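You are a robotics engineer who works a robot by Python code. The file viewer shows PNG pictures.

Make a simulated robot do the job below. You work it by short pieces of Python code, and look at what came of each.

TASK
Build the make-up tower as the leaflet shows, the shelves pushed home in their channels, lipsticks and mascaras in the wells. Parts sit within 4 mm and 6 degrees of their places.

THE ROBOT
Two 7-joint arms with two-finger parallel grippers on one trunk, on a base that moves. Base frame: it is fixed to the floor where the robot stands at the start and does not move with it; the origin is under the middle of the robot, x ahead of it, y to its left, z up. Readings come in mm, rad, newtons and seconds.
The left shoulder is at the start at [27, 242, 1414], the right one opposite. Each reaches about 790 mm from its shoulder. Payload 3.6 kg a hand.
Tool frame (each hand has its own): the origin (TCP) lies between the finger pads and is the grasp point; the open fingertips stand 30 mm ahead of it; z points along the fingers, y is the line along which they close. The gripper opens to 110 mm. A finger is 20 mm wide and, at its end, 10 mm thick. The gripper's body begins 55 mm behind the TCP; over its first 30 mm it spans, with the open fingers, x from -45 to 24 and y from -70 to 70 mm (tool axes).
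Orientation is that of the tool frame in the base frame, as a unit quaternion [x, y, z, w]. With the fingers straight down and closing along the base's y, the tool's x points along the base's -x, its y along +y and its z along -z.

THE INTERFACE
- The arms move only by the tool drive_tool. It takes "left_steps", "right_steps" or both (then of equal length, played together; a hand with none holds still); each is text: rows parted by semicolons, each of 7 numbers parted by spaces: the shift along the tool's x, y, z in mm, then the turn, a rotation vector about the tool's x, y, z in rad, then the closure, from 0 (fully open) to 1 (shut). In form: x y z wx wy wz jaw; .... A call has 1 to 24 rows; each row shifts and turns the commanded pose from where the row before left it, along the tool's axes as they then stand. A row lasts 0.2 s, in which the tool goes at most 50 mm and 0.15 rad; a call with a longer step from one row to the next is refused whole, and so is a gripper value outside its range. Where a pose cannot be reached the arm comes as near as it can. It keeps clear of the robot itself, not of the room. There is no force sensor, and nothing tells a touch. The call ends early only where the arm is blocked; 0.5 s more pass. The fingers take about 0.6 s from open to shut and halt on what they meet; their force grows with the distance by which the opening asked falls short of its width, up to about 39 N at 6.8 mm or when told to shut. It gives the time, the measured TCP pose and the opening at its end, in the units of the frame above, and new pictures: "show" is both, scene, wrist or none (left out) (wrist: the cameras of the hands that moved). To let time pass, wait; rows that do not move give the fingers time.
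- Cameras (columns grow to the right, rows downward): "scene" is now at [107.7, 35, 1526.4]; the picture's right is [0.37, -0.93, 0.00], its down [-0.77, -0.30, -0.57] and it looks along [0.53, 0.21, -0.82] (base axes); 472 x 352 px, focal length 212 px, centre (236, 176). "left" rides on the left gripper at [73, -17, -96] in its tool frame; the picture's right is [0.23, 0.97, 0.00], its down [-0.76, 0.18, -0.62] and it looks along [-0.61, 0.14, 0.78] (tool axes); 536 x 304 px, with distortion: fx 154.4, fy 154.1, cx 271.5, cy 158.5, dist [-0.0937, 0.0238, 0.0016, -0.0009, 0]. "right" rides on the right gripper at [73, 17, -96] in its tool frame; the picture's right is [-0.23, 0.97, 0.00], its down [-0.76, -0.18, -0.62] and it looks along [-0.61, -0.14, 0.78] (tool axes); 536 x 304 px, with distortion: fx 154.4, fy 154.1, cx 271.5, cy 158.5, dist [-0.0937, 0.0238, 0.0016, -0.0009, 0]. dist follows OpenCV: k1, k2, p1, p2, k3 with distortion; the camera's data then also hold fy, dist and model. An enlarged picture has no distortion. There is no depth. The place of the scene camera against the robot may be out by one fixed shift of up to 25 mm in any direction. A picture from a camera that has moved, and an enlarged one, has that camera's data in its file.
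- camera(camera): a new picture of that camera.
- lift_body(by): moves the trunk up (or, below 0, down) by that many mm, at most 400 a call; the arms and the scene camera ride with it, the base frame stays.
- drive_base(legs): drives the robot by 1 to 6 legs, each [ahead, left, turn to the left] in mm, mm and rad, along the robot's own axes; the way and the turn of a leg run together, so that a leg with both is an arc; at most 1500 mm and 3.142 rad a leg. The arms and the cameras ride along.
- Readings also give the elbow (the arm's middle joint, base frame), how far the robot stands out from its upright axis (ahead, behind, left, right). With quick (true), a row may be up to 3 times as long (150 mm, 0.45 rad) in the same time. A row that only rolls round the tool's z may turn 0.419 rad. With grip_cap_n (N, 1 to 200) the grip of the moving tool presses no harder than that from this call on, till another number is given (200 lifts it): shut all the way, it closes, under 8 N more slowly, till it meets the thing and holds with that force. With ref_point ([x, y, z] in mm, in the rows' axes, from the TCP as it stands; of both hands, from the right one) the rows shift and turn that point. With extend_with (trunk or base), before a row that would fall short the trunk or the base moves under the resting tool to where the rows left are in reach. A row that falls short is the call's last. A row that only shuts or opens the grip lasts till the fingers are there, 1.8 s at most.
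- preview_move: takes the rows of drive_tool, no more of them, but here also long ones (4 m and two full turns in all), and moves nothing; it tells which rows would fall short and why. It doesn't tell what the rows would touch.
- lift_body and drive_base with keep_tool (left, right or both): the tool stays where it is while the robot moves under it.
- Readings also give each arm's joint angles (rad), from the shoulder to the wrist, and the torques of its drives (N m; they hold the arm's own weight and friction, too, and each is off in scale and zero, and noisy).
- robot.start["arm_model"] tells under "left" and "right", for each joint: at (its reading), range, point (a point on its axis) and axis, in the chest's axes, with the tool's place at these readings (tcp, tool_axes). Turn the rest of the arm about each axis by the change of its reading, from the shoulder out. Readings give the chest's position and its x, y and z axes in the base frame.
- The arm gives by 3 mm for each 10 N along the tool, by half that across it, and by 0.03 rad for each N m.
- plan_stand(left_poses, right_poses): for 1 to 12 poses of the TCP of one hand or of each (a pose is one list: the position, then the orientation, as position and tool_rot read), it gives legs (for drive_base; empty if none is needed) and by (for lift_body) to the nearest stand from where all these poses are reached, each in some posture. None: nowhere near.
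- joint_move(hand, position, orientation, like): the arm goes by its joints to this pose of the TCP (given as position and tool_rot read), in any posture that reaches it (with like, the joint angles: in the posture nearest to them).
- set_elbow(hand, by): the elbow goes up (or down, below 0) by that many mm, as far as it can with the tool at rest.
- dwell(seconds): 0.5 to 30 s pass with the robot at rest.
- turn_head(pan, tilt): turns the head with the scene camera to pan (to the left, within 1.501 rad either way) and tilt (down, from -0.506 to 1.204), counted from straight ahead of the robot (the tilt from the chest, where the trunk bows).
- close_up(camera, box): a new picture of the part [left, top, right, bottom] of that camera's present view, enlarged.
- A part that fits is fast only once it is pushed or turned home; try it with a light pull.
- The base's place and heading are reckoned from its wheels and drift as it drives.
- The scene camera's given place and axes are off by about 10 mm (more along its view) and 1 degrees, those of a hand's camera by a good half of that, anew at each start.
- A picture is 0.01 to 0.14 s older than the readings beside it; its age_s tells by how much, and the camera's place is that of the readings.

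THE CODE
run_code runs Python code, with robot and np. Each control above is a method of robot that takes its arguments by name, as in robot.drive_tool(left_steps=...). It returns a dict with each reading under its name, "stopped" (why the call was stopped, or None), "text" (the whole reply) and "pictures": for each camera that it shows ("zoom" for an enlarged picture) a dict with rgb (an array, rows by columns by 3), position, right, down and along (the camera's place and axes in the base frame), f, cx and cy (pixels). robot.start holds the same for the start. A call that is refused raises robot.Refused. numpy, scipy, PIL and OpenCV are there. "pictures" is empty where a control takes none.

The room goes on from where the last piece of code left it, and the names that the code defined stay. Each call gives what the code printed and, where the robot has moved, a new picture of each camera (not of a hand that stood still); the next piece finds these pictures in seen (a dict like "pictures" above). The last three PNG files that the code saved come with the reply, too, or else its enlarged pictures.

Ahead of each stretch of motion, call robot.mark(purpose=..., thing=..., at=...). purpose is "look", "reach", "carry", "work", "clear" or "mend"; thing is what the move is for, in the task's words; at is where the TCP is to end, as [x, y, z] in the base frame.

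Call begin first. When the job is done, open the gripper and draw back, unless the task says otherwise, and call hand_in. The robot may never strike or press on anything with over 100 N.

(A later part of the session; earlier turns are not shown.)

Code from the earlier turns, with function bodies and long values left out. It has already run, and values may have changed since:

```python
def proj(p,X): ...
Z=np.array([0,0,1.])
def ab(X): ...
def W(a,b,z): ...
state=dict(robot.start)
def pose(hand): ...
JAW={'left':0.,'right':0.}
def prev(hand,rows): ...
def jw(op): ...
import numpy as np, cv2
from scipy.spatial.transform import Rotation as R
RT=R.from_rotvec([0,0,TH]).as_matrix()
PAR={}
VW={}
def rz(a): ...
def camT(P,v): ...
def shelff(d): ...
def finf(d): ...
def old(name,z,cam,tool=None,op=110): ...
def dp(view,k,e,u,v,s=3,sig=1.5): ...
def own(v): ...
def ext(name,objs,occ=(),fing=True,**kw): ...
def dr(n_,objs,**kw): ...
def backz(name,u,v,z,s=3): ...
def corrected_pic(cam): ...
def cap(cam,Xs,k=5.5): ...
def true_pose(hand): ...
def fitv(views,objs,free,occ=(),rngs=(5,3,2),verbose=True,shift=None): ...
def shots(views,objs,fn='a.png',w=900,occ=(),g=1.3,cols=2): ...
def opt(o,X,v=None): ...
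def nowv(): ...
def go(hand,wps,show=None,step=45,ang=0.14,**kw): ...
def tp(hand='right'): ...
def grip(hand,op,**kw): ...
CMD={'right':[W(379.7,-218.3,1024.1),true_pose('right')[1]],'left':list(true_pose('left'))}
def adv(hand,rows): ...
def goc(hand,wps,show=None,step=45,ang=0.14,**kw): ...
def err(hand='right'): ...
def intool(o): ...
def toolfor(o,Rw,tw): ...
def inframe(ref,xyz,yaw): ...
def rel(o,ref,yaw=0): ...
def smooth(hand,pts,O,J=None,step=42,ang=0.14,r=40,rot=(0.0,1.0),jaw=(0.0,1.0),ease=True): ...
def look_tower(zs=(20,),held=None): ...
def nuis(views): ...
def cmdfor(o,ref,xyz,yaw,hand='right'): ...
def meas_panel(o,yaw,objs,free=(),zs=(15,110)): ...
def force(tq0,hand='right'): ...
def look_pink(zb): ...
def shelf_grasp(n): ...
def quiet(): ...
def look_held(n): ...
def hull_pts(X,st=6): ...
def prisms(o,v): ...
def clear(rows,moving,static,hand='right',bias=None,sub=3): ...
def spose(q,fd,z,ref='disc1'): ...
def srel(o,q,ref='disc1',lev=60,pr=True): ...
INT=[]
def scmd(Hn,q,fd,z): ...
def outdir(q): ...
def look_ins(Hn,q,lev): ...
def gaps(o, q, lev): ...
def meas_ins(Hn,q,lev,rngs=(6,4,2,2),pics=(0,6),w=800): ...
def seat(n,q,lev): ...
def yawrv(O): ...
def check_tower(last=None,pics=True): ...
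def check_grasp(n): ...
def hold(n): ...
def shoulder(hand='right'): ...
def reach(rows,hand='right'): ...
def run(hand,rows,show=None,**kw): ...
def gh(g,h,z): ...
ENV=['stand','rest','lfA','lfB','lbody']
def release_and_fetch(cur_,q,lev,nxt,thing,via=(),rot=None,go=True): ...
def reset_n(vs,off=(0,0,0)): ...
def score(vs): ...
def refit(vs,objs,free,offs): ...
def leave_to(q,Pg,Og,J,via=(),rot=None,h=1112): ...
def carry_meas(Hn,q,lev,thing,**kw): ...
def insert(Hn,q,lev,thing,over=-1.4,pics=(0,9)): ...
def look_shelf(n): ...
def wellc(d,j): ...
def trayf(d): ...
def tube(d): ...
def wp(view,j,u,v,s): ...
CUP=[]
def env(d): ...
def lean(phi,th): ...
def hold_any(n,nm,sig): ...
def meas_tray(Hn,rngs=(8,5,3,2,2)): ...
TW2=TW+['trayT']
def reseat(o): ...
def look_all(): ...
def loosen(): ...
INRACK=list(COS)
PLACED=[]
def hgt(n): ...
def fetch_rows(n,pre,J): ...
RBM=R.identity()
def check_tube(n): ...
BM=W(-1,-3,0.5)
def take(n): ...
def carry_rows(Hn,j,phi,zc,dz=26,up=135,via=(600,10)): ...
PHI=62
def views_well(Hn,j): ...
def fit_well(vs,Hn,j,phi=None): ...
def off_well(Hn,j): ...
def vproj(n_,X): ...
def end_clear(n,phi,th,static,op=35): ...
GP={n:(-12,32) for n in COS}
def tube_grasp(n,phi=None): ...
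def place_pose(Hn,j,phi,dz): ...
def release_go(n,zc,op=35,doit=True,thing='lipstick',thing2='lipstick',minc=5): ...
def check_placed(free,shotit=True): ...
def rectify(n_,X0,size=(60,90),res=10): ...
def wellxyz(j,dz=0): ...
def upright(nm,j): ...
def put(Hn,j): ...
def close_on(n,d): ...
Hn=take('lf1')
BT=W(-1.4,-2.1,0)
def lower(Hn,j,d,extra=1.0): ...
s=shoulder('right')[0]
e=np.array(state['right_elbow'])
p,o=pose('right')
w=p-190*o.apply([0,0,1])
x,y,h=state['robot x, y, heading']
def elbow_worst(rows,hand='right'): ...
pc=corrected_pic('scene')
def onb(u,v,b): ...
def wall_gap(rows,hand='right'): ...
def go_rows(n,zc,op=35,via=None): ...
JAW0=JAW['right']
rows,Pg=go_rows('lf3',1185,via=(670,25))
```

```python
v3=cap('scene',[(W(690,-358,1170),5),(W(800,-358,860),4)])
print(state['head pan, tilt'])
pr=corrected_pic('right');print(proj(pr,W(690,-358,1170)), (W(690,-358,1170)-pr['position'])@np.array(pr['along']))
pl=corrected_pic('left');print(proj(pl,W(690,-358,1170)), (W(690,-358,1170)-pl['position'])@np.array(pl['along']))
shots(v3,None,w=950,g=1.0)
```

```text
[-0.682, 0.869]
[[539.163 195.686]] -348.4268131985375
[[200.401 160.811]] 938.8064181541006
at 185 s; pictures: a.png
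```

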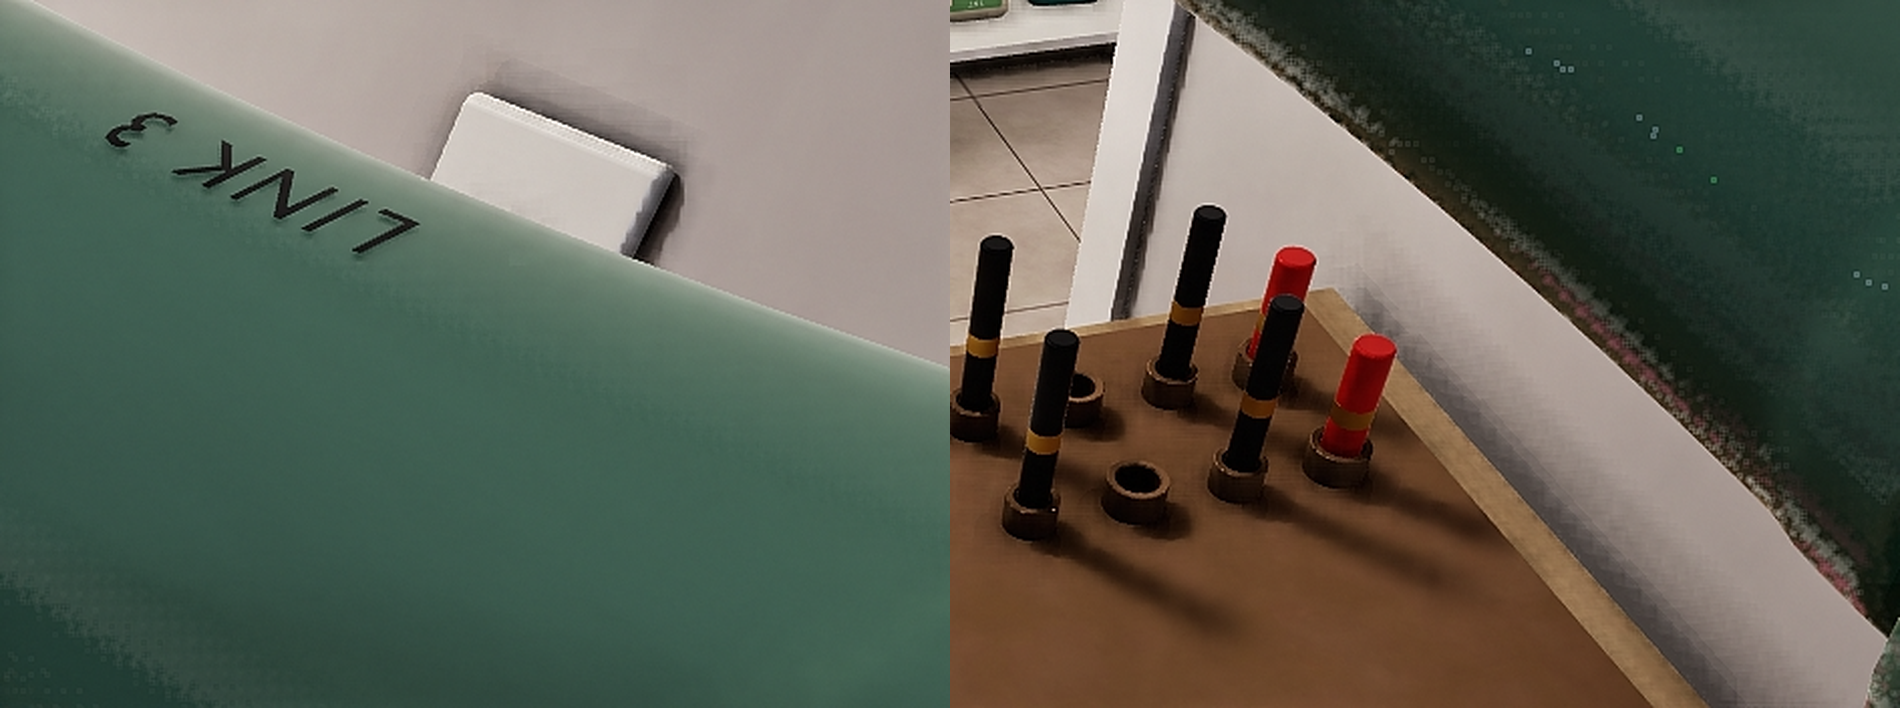

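```python
v4=cap('left',[(W(690,-358,1170),5)])
def vray(n_,u,v,wd):
    V=VW[n_];s=V['rgb'].shape[1]/wd;Rc,tc=camT(PAR,V);d=Rc@np.array([((u+.5)*s-.5-V['cx'])/V['f'],((v+.5)*s-.5-V['cy'])/V.get('fy',V['f']),1]);return ab(tc),ab(d/np.linalg.norm(d))
for u,v in((1335-950,290),(1705-950,706)):
    c,d_=vray(v3[1],u,v,950);print('table edge',(c+d_*(856-c[2])/d_[2]).round())
shots(v4,None,w=950,g=1.0)
```

```text
table edge [ 869. -345.  856.]
table edge [ 547. -346.  856.]
at 185 s; pictures: a.png
```

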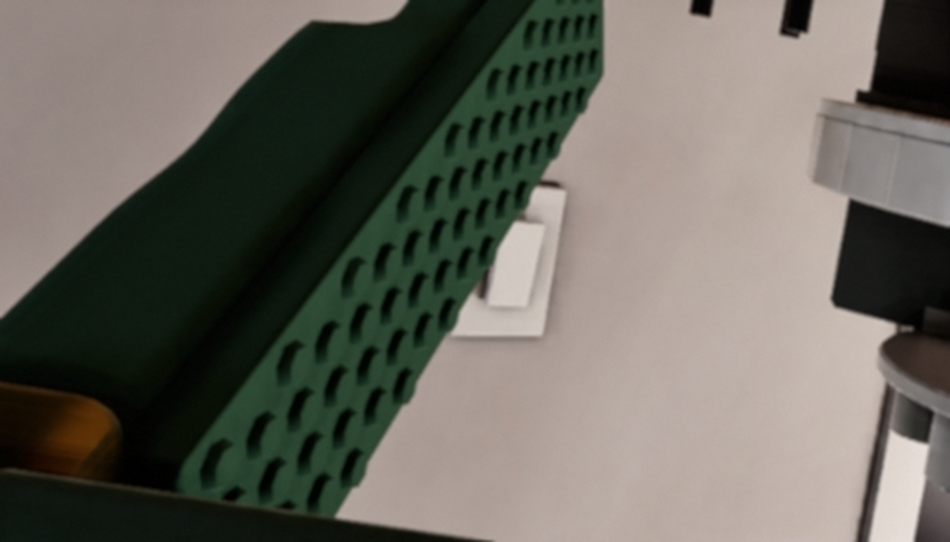

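```python
def tri2(r1,r2):
    (c1,d1),(c2,d2)=r1,r2;t=np.linalg.lstsq(np.c_[d1,-d2],c2-c1,rcond=None)[0];return ((c1+t[0]*d1+c2+t[1]*d2)/2).round(),round(float(np.linalg.norm(c1+t[0]*d1-c2-t[1]*d2)),1)
print('far top',tri2(vray(v3[0],466,101,950),vray(v4[0],543,337,950)))
print('near top',tri2(vray(v3[0],664,173,950),vray(v4[0],450,336,950)))
quiet()
```

```text
far top (array([ 736., -362., 1217.]), 3.2)
near top (array([ 667., -364., 1217.]), 2.2)
at 185 s; pictures: q.png
```

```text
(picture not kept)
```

```python
GP['ln3']=(-16,24)
VIA={'ln3':(670,25),'lf3':(660,25),'mn0':(600,20),'mf0':(620,20),'mn2':(630,20),'mf2':(640,20)}
put(Hn,2)
release_go('ln3',1185)
vs,d=check_tube('ln3')
vt=check_placed(['ln1P','lf1P'],False)
shots([vs[0],vs[3],vt[0]],INRACK+CUP+PLACED+['trayT'],w=800)
```

```text
wrist dist [437, 440, 426, 411, 399, 390, 385, 383, 385, 388, 394, 401, 409, 418, 429, 441, 456, 473, 493, 513, 525, 532, 537]
  clear rfA [8, 10, 21, 26, 33, 56, 67, 59, 53, 53, 50, 70, 113, 143, 127, 108, 84, 72, 49, 39, 16, 9, 8]
  clear rfB [8, 8, 21, 30, 31, 40, 57, 69, 60, 54, 47, 44, 68, 111, 128, 108, 84, 61, 49, 21, 9, 9, 8]
  clear rbody [43, 67, 91, 95, 94, 97, 101, 110, 127, 127, 117, 108, 98, 93, 128, 158, 149, 113, 77, 46, 37, 30, 19]
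23 every row is in reach
R650 shift (-2, -3); R651 shift (-3, -3); R652 shift (-2, -3); 
  at [ 720.64 -265.18  929.61] act-cmd [-0.75 -2.47  0.65] mrad [3.2 1.4 6.5] op 34.8
  res [0.32, 0.38, 0.31, 0.2] tube off in tool axes [ 0.32 -0.42  0.01] elbow [ 387. -257. 1232.]
  res [0.26, 0.33, 0.34, 0.35]
   ln1P [-0.23, -0.06, 0.13, -0.19, 0.16]
   lf1P [-0.23, -0.47, 0.34, 0.18, -0.18]
at 191 s; pictures: scene, right, a.png
```

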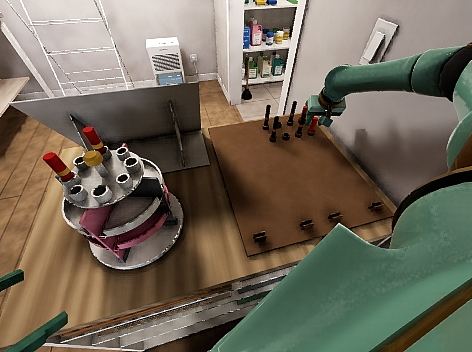

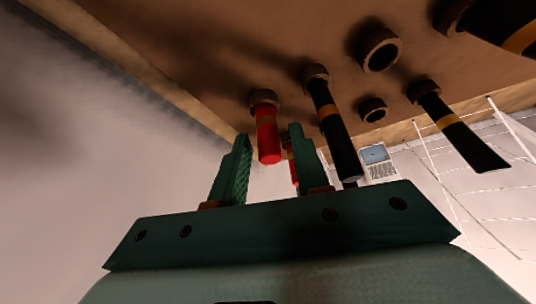

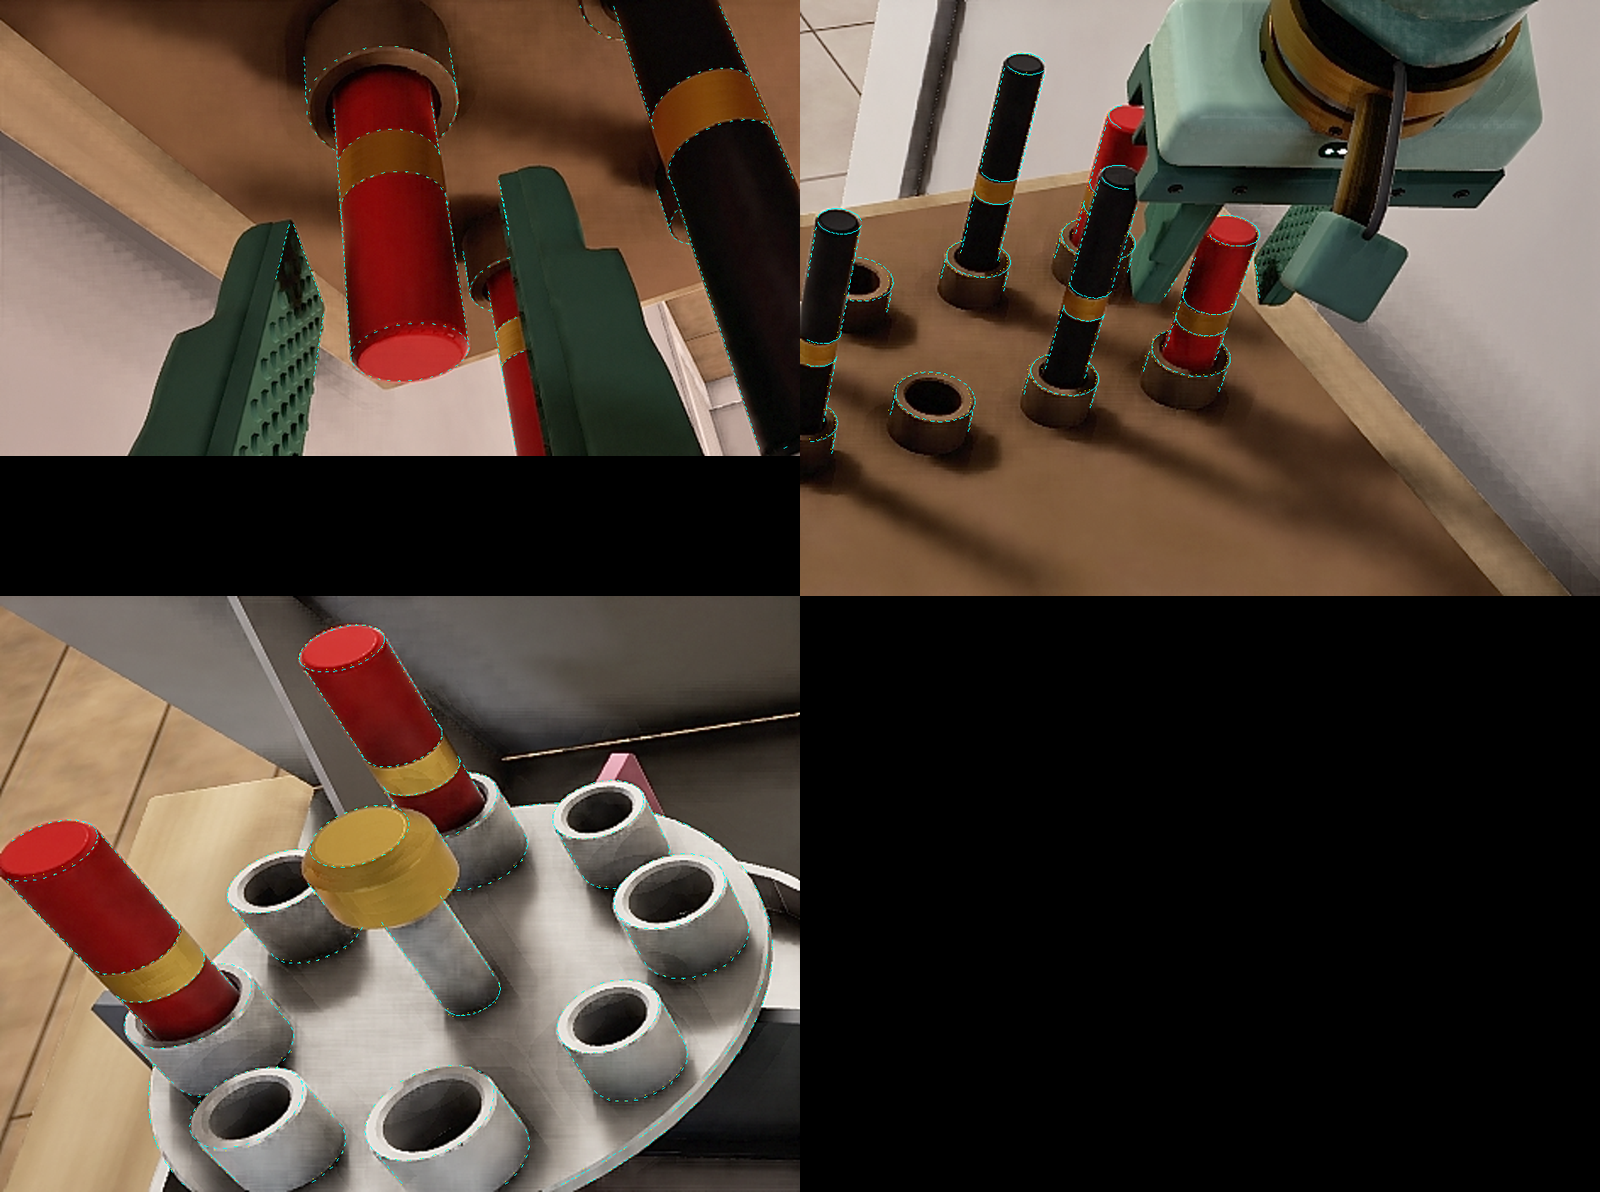

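```python
vs,d=close_on('ln3',d)
Hn=take('ln3');j=4
def carry_rows(Hn,j,phi,zc,dz=24,up=135,via=None,r0=75):
    p,o=CMD['right'];Pd,Od=place_pose(Hn,j,phi,dz);Pd=Pd-BT;via=via or VIA[Hn[:-1]]
    top=Pd.copy();top[2]=zc
    return smooth('right',[p+Z*up,W(via[0],via[1],zc),top,Pd],Od,None,r=[r0,130,40],rot=(0.16,0.8)),Pd
def plan_carry(Hn,j,phi,zc,**kw):
    rows,Pd=carry_rows(Hn,j,phi,zc,**kw);reach(rows);elbow_worst(rows);wall_gap(rows[:9])
    res=clear(rows,[Hn,'rfA','rfB','rbody'],TW2+INT+INRACK+PLACED+ENV,bias=BT);print(len(rows),prev('right',rows));return rows,Pd
BT=W(-1.3,-2.5,0)
rows,Pd=plan_carry(Hn,j,PHI,1195,up=140,r0=60)
shots([vs[0],vs[3]],INRACK+CUP+[Hn],w=700)
```

```text
R658 shift (-5, 1); R659 shift (-6, 2); R660 shift (-4, 1); 
  at [ 720.9  -265.21  928.92] act-cmd [-0.5  -2.51 -0.03] mrad [ 3.8  2.5 -4. ] op 17.5
  res [0.36, 0.37, 0.3, 0.19] tube off in tool axes [ 0.36  0.15 -0.77] elbow [ 387. -256. 1232.]
   [('rx', -0.04), ('ry', -0.7)]
  wrist dist [532, 524, 517, 506, 491, 474, 459, 448, 438, 430, 421, 412, 402, 392, 383, 375, 371, 370, 370, 374, 381, 381, 378]
  elbow b worst [-264, -270, -276, -278, -280, -279, -276, -270, -262, -252, -242, -230, -217, -203, -188, -169, -147, -120, -89, -54, -18, 1, 4]
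  hand-wall gap [21, 21, 21, 33, 61, 98, 136, 166, 197]
  clear ln3H [7, 30, 34, 26, 40, 64, 80, 96, 112, 127, 125, 88, 52, 50, 65, 84, 78, 50, 50, 33, 24, 15, 7]
  clear rfA [38, 37, 51, 47, 69, 96, 112, 130, 142, 151, 109, 70, 69, 71, 73, 76, 87, 80, 66, 56, 52, 29, 19]
  clear rfB [17, 17, 20, 33, 69, 89, 112, 130, 142, 124, 84, 66, 67, 75, 75, 83, 85, 80, 61, 56, 52, 39, 35]
  clear rbody [24, 37, 37, 42, 58, 88, 124, 158, 141, 118, 118, 123, 129, 138, 149, 145, 132, 127, 122, 117, 109, 92, 80]
23 every row is in reach
at 191 s; pictures: scene, right, a.png
```

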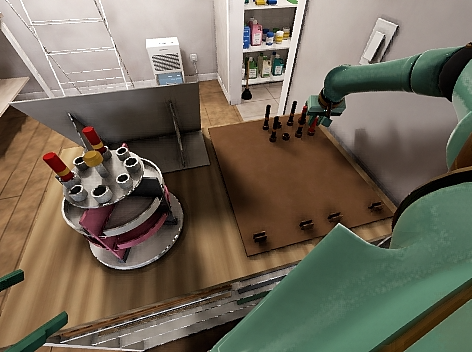

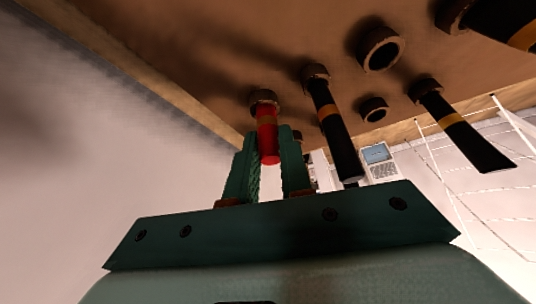

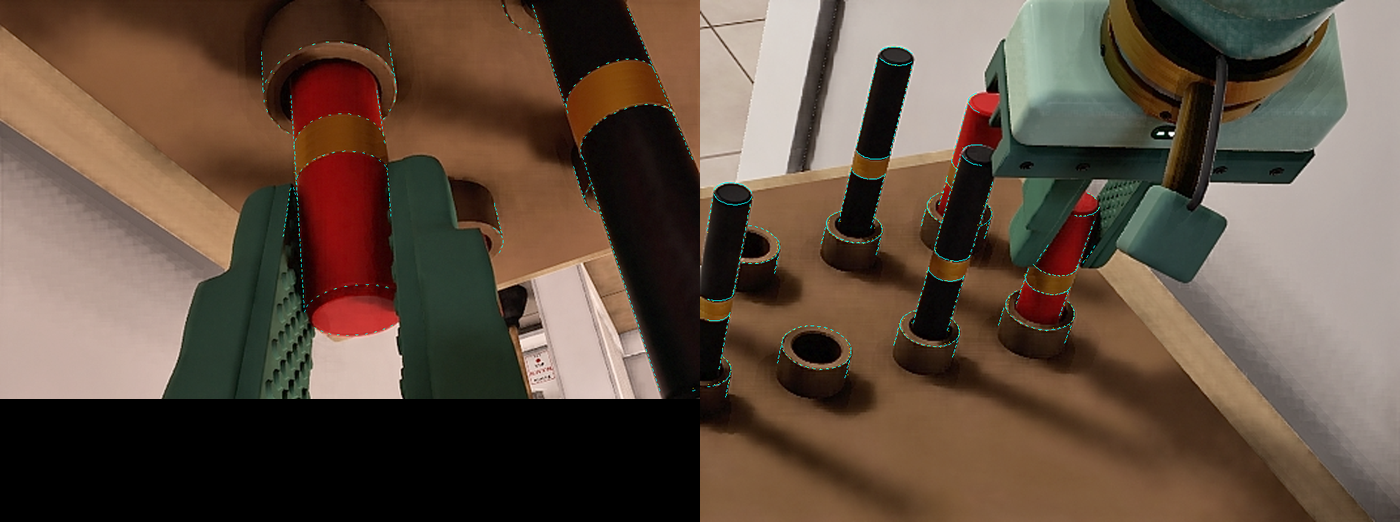

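```python
def do_carry(rows,Pd,Hn,j):
    robot.mark(purpose='carry',thing='lipstick' if Hn[0]=='l' else 'mascara',at=[float(x) for x in Pd])
    run('right',rows)
    vs=views_well(Hn,j);d,ax=fit_well(vs,Hn,j)
    shots([vs[0],vs[3]],['trayT',Hn]+PLACED,w=900,occ=['blackT','pinkT']);return vs,d
vs,d=do_carry(rows,Pd,Hn,j)
```

```text
res [0.35, 0.29, 0.21, 0.32, 0.23]
  at [ 437.16  343.58 1150.46] act-cmd [-1.08 -3.61 -0.93] mrad [-2.3 -1.9  3. ] op 17.2
  bottom-wellfloor (a,b,z) [ 0.44 -1.25 21.13] tilt deg (a,b) [0.13 0.43] in hand [0.0, -0.04, -1.93, 0.06, 0.27]
at 196 s; pictures: scene, right, a.png
```

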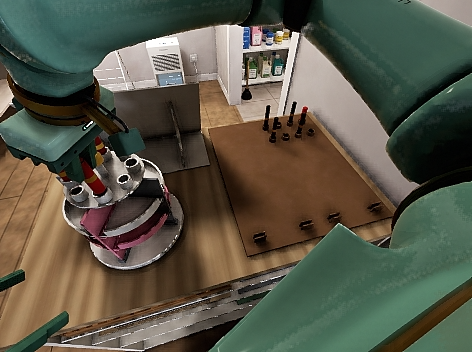

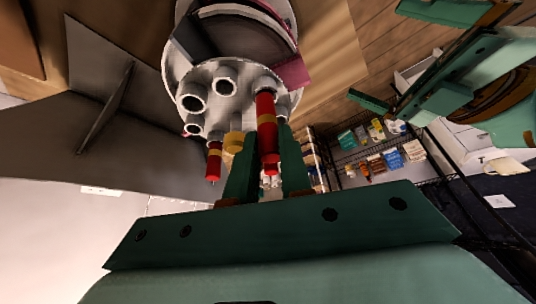

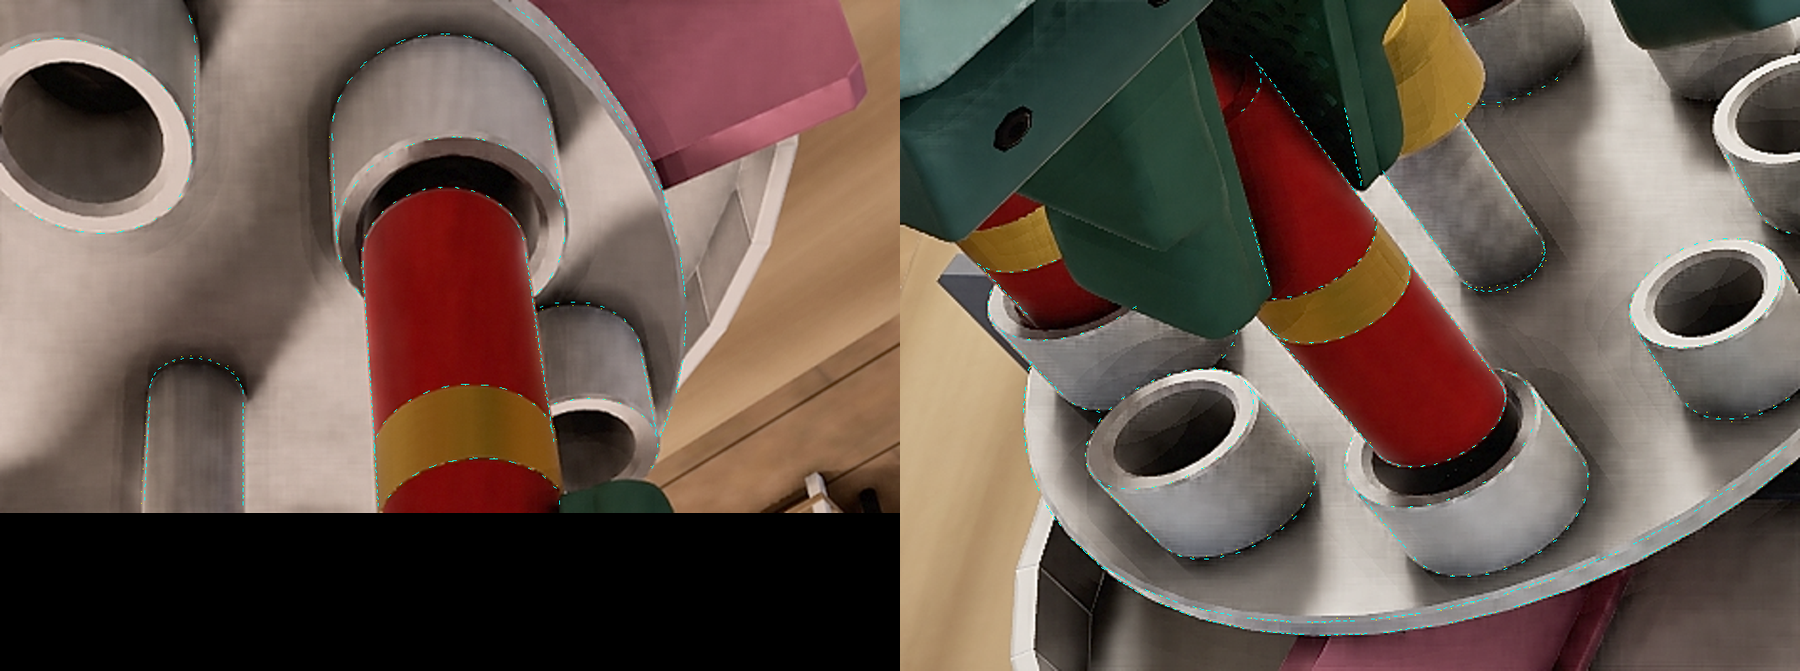

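```python
vs,d=lower(Hn,j,d)
```

```text
hand pushes (a,b,z) N [-0.7 -2.4 -2.3] Nm [ 0.79 -0.08  0.23]
  res [0.37, 0.31, 0.27, 0.34, 0.27]
  at [ 436.92  345.05 1130.91] act-cmd [-0.88 -3.39  1.66] mrad [-5.8 -3.4  6.5] op 17.2
  bottom-wellfloor (a,b,z) [0.34 0.02 1.91] tilt deg (a,b) [-0.32  0.35] in hand [0.06, -0.09, -1.59, -0.25, -0.08]
at 198 s; pictures: scene, right, a.png
```

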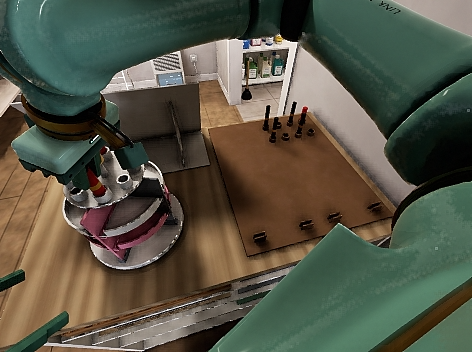

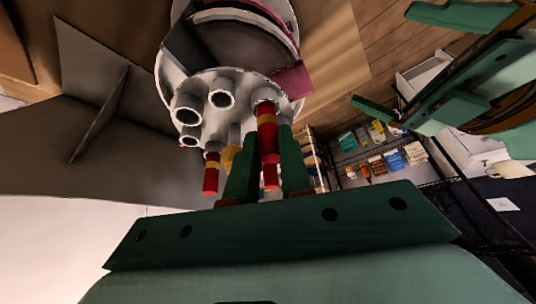

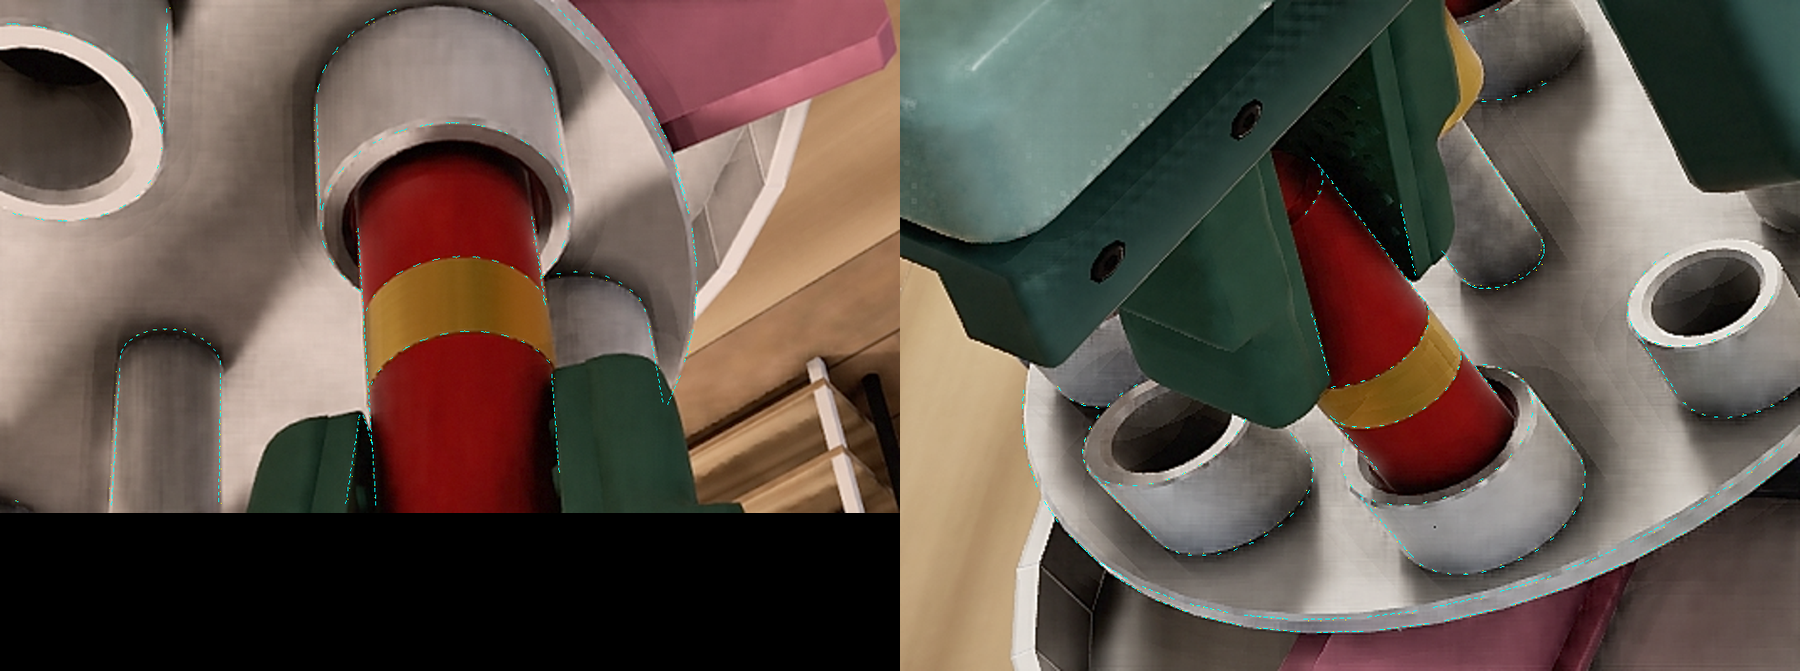

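```python
put(Hn,4)
release_go('lf3',1185)
vs,d=check_tube('lf3')
vt=check_placed(['ln3P'],False)
shots([vs[0],vs[3],vt[0]],INRACK+CUP+PLACED+['trayT'],w=800)
```

```text
wrist dist [378, 382, 373, 363, 355, 351, 351, 354, 361, 369, 380, 392, 406, 421, 438, 457, 479, 504, 532, 558, 571, 579, 584]
  clear rfA [7, 11, 26, 47, 62, 72, 75, 66, 66, 60, 58, 92, 134, 124, 103, 77, 63, 58, 47, 39, 13, 9, 8]
  clear rfB [9, 7, 23, 29, 50, 65, 74, 75, 66, 61, 50, 55, 89, 124, 103, 77, 67, 58, 47, 19, 10, 9, 8]
  clear rbody [52, 74, 96, 97, 96, 100, 115, 137, 138, 129, 119, 106, 96, 109, 146, 150, 131, 107, 74, 45, 38, 22, 13]
23 every row is in reach
R672 shift (0, 2); R673 shift (0, 2); R674 shift (1, 2); 
  at [ 793.63 -264.54  927.18] act-cmd [-0.6  -2.31 -0.66] mrad [1.2 5.8 0.9] op 35.2
  res [0.17, 0.22, 0.27, 0.19] tube off in tool axes [-0.31 -0.5  -1.23] elbow [ 431. -205. 1203.]
  res [0.26, 0.31, 0.34]
   ln3P [0.03, -0.22, 0.12, 0.01, 0.05]
at 203 s; pictures: scene, right, a.png
```

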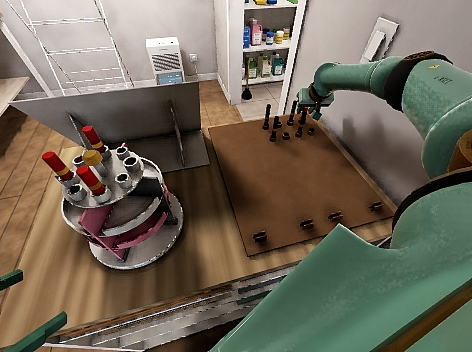

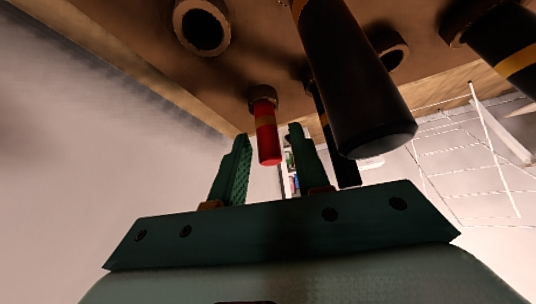

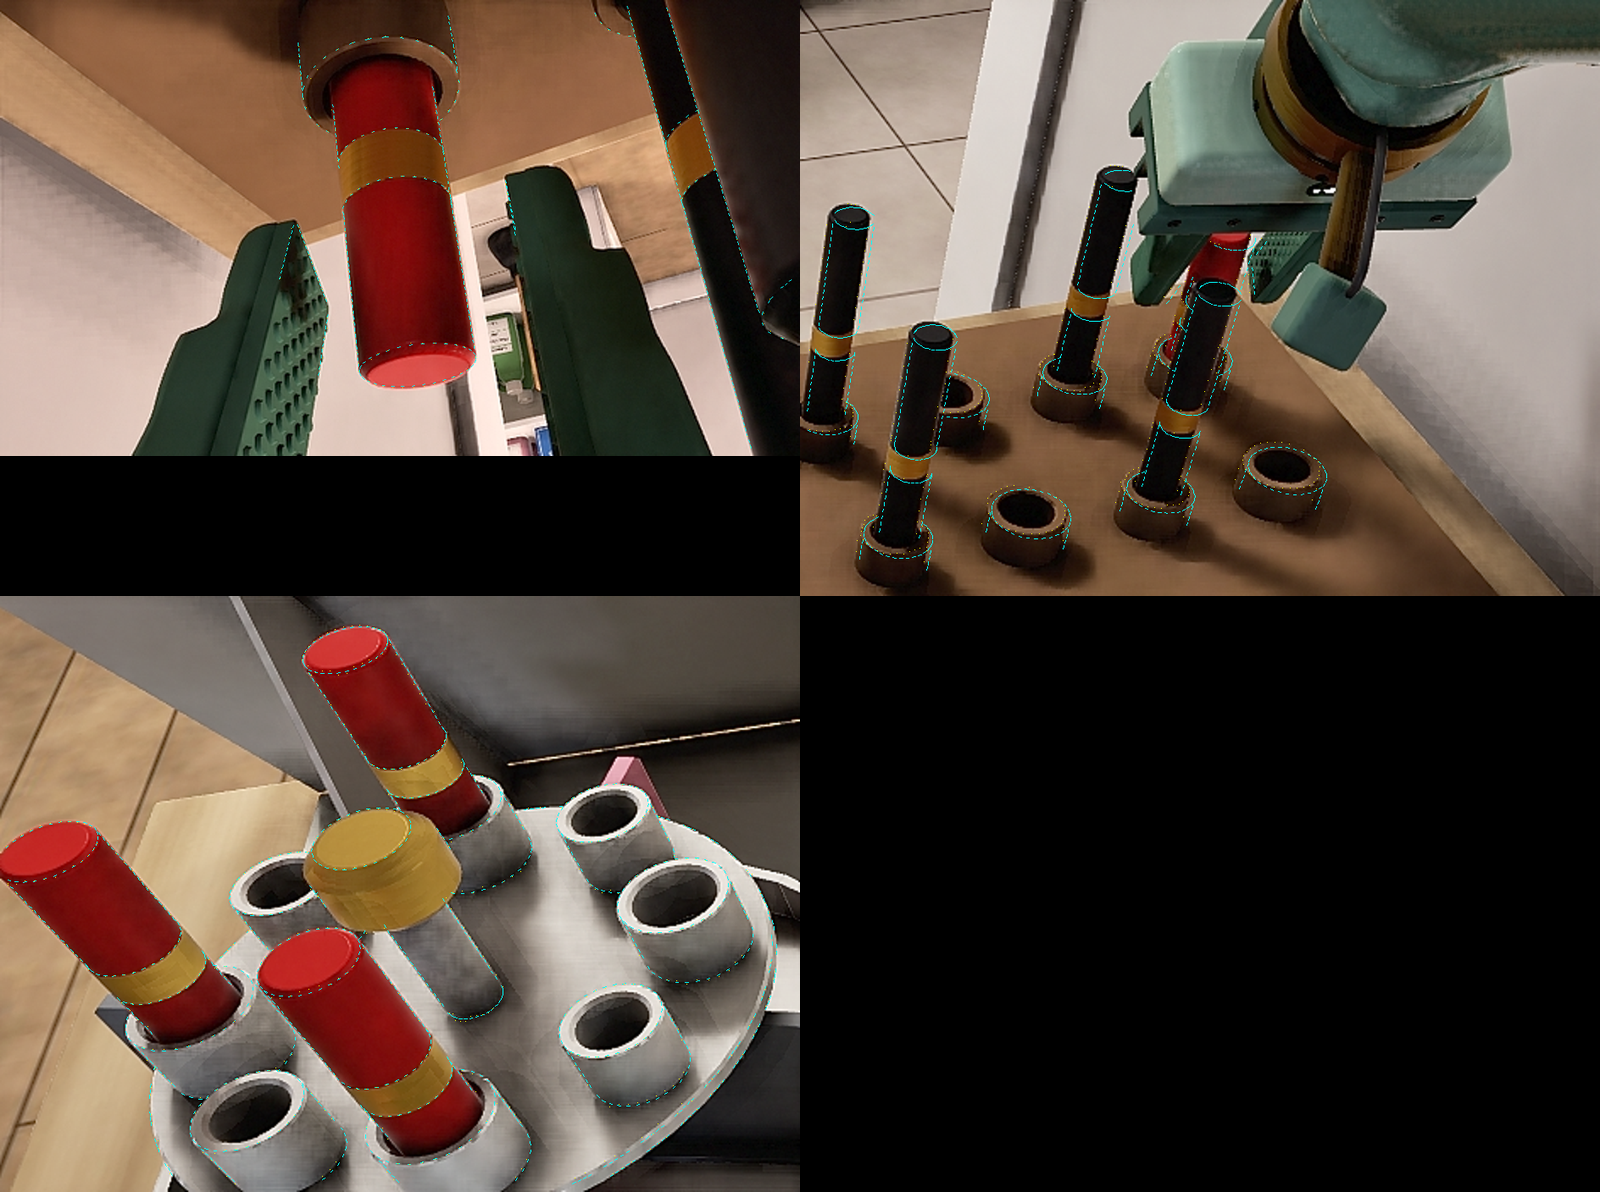

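```python
vs,d=close_on('lf3',d)
Hn=take('lf3');j=6
BT=W(-1.2,-3.0,0)
rows,Pd=plan_carry(Hn,j,PHI,1190,up=140,r0=60,dz=25)
shots([vs[0],vs[3]],INRACK+CUP+[Hn],w=700)
```

```text
R679 shift (0, 2); R680 shift (-1, 3); R681 shift (1, 2); 
  at [ 793.8  -264.33  927.58] act-cmd [-0.44 -2.1  -0.26] mrad [0.1 4.  0.2] op 17.3
  res [0.19, 0.23, 0.34, 0.17] tube off in tool axes [ 0.11  0.06 -0.99] elbow [ 431. -202. 1201.]
   [('rx', -0.34), ('ry', -0.95)]
  wrist dist [579, 571, 563, 549, 527, 503, 481, 461, 444, 428, 414, 401, 390, 381, 374, 370, 364, 361, 362, 361, 358]
  elbow b worst [-211, -222, -232, -243, -255, -263, -267, -268, -267, -263, -258, -250, -239, -226, -209, -189, -164, -134, -100, -79, -76]
  hand-wall gap [23, 23, 24, 37, 66, 100, 127, 155, 184]
  clear lf3H [7, 31, 34, 26, 42, 64, 79, 94, 109, 124, 129, 93, 56, 48, 63, 78, 77, 47, 45, 18, 8]
  clear rfA [37, 47, 51, 46, 68, 85, 86, 97, 108, 125, 105, 76, 65, 66, 69, 74, 87, 81, 60, 40, 30]
  clear rfB [19, 19, 20, 34, 68, 85, 86, 97, 110, 120, 86, 73, 66, 75, 73, 85, 85, 77, 53, 33, 22]
  clear rbody [14, 29, 38, 43, 60, 90, 120, 148, 140, 127, 118, 124, 126, 128, 136, 134, 121, 110, 98, 78, 64]
21 every row is in reach
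at 204 s; pictures: scene, right, a.png
```

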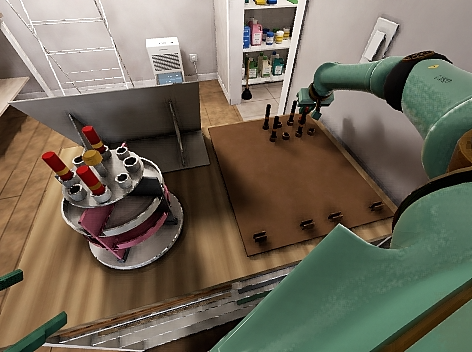

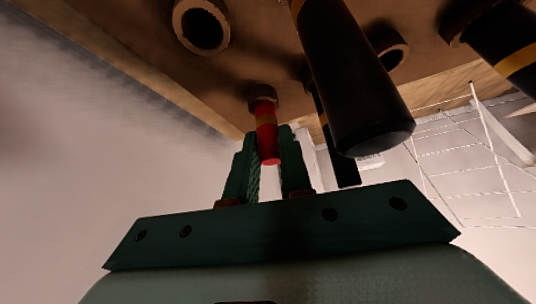

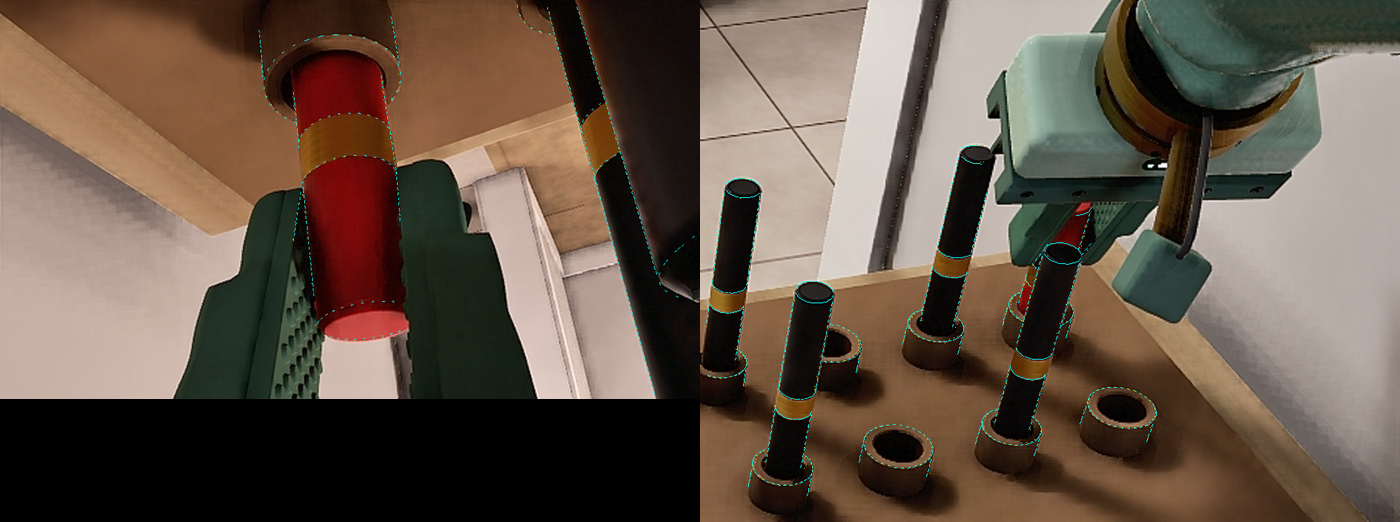

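```python
vs,d=do_carry(rows,Pd,Hn,j)
```

```text
res [0.39, 0.37, 0.34, 0.38, 0.26]
  at [ 493.94  294.16 1150.78] act-cmd [-2.69 -3.62 -0.26] mrad [-0.4 -0.5  2.4] op 17.3
  bottom-wellfloor (a,b,z) [-1.51 -0.69 24.61] tilt deg (a,b) [0.24 0.37] in hand [-0.1, 0.07, -0.13, 0.05, 0.33]
at 209 s; pictures: scene, right, a.png
```

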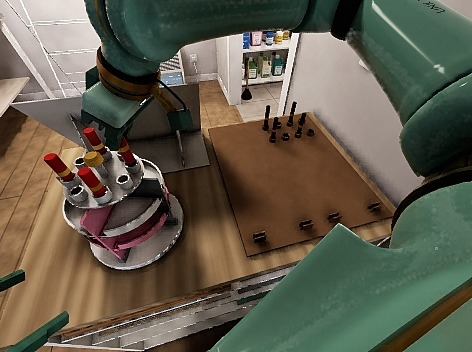

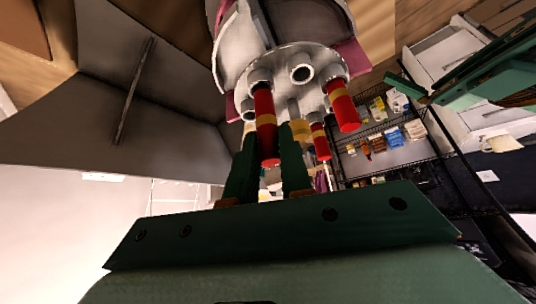

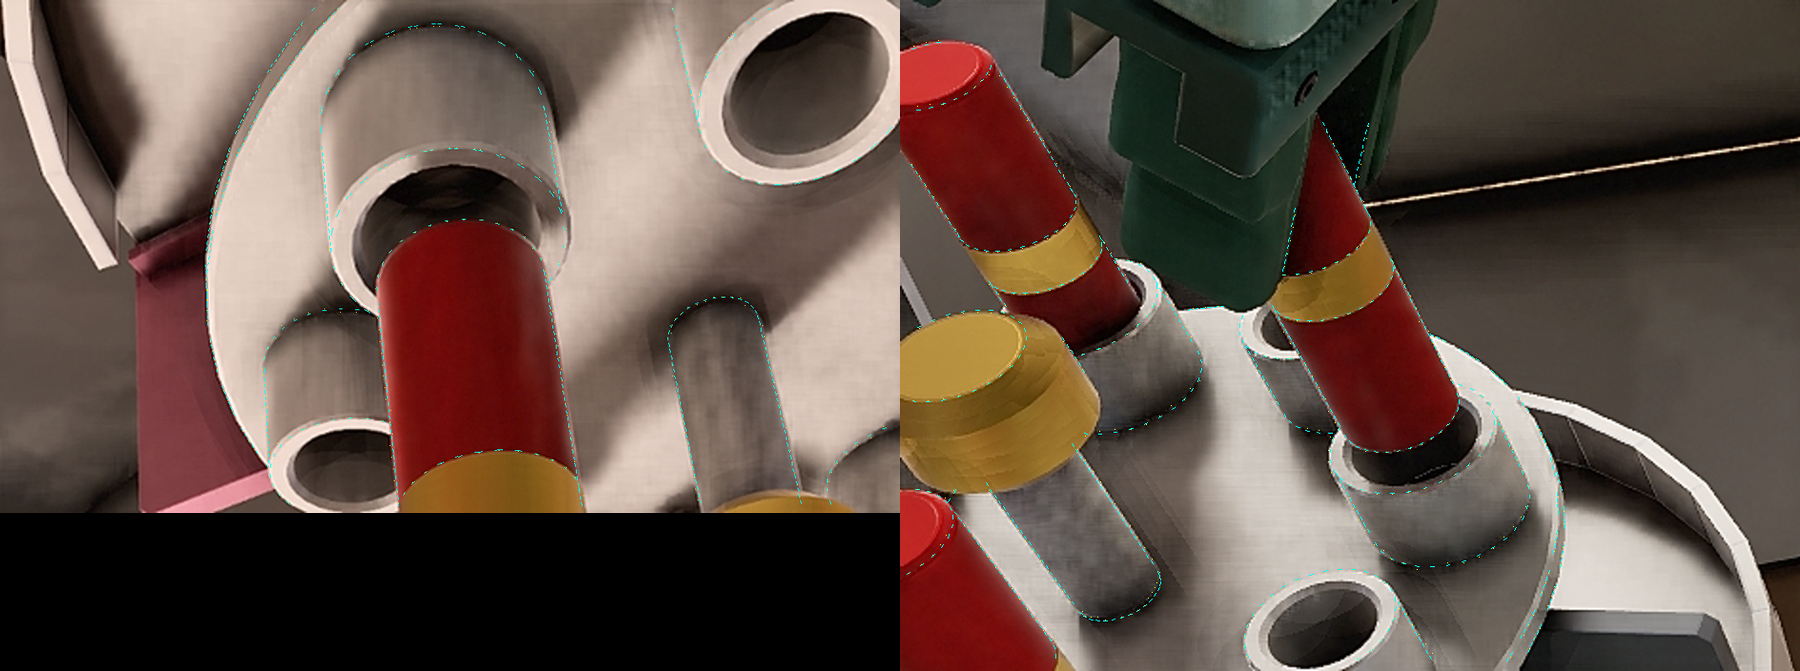

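```python
vs,d=lower(Hn,j,d,extra=2.2)
```

```text
hand pushes (a,b,z) N [-1.8  0.  -6.9] Nm [ 0.65 -0.4  -0.13]
  res [0.46, 0.34, 0.36, 0.39, 0.27]
  at [ 495.69  295.14 1126.64] act-cmd [-2.45 -3.33  2.41] mrad [ 1.2 -2.  -2.2] op 17.3
  bottom-wellfloor (a,b,z) [0.53 0.43 0.85] tilt deg (a,b) [-0.4  -0.13] in hand [-0.01, -0.06, 0.23, -0.37, -0.22]
at 210 s; pictures: scene, right, a.png
```

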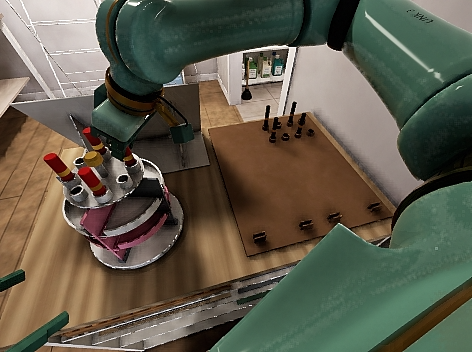

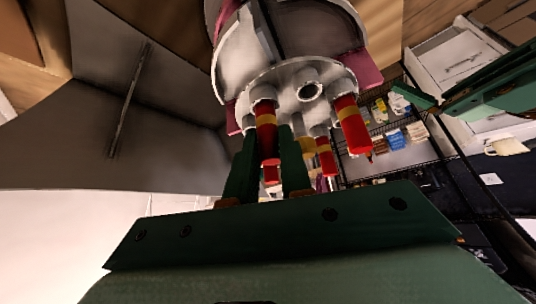

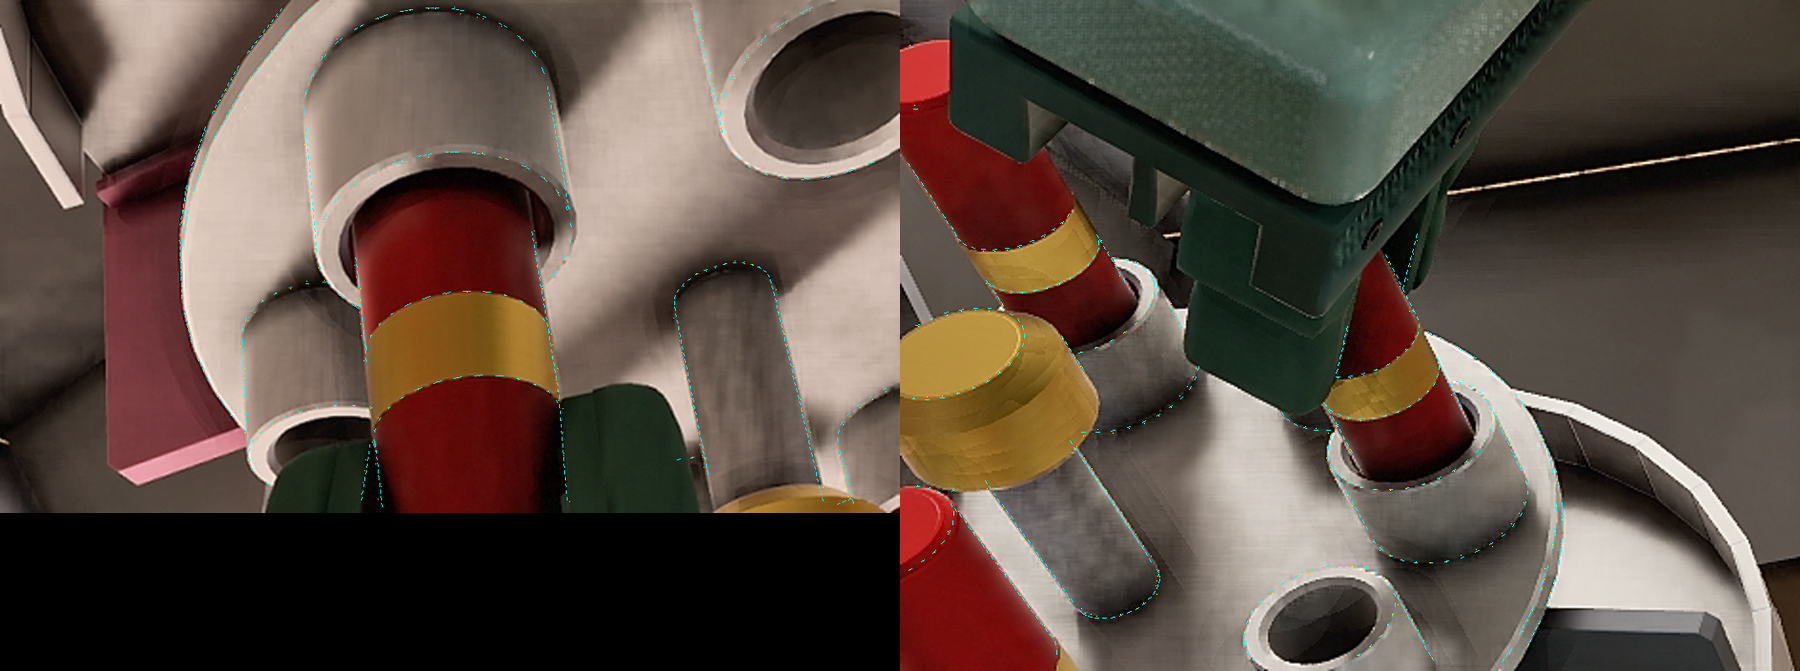

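```python
put(Hn,6)
GP.update(mn0=(-4,30),mf0=(0,30),mn2=(-12,24),mf2=(-5,30))
VIA.update(mn0=(600,60),mf0=(630,50),mn2=(640,30),mf2=(650,30))
JAW0=JAW['right'];JAW['right']=jw(33);rows,Pg=go_rows('mn0',1180,33);e=elbow_worst(rows);JAW['right']=JAW0
assert e>-285
release_go('mn0',1180,op=34,thing2='mascara')
vs,d=check_tube('mn0')
shots([vs[0],vs[3]],INRACK+CUP,w=800,fn='b.png')
vt=check_placed(['lf3P'],False)
shots([vt[0]],PLACED+['trayT'],w=800)
```

```text
elbow b worst [-75, -82, -116, -146, -174, -199, -220, -236, -248, -256, -259, -259, -261, -260, -256, -252, -249]
  wrist dist [358, 360, 350, 339, 332, 329, 330, 336, 346, 359, 377, 398, 422, 445, 457, 464, 469]
  clear rfA [9, 11, 25, 58, 81, 71, 68, 61, 74, 86, 123, 103, 81, 49, 14, 11, 10]
  clear rfB [6, 5, 17, 26, 56, 83, 71, 71, 61, 67, 84, 103, 81, 49, 14, 11, 10]
  clear rbody [46, 63, 84, 86, 90, 99, 113, 131, 120, 103, 89, 103, 131, 119, 85, 55, 49]
17 every row is in reach
R693 shift (-4, 0); R694 shift (-6, 0); R695 shift (-4, 0); 
  at [ 717.5  -111.59  958.66] act-cmd [-0.98 -3.34  0.51] mrad [ 0.4  3.5 -3. ] op 34.4
  res [0.23, 0.28, 0.25, 0.17] tube off in tool axes [ 0.19  0.43 -0.12] elbow [ 399. -247. 1243.]
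  res [0.26, 0.38, 0.33]
   lf3P [-0.3, 0.16, 0.29, -0.2, 0.41]
at 215 s; pictures: scene, right, b.png, a.png
```

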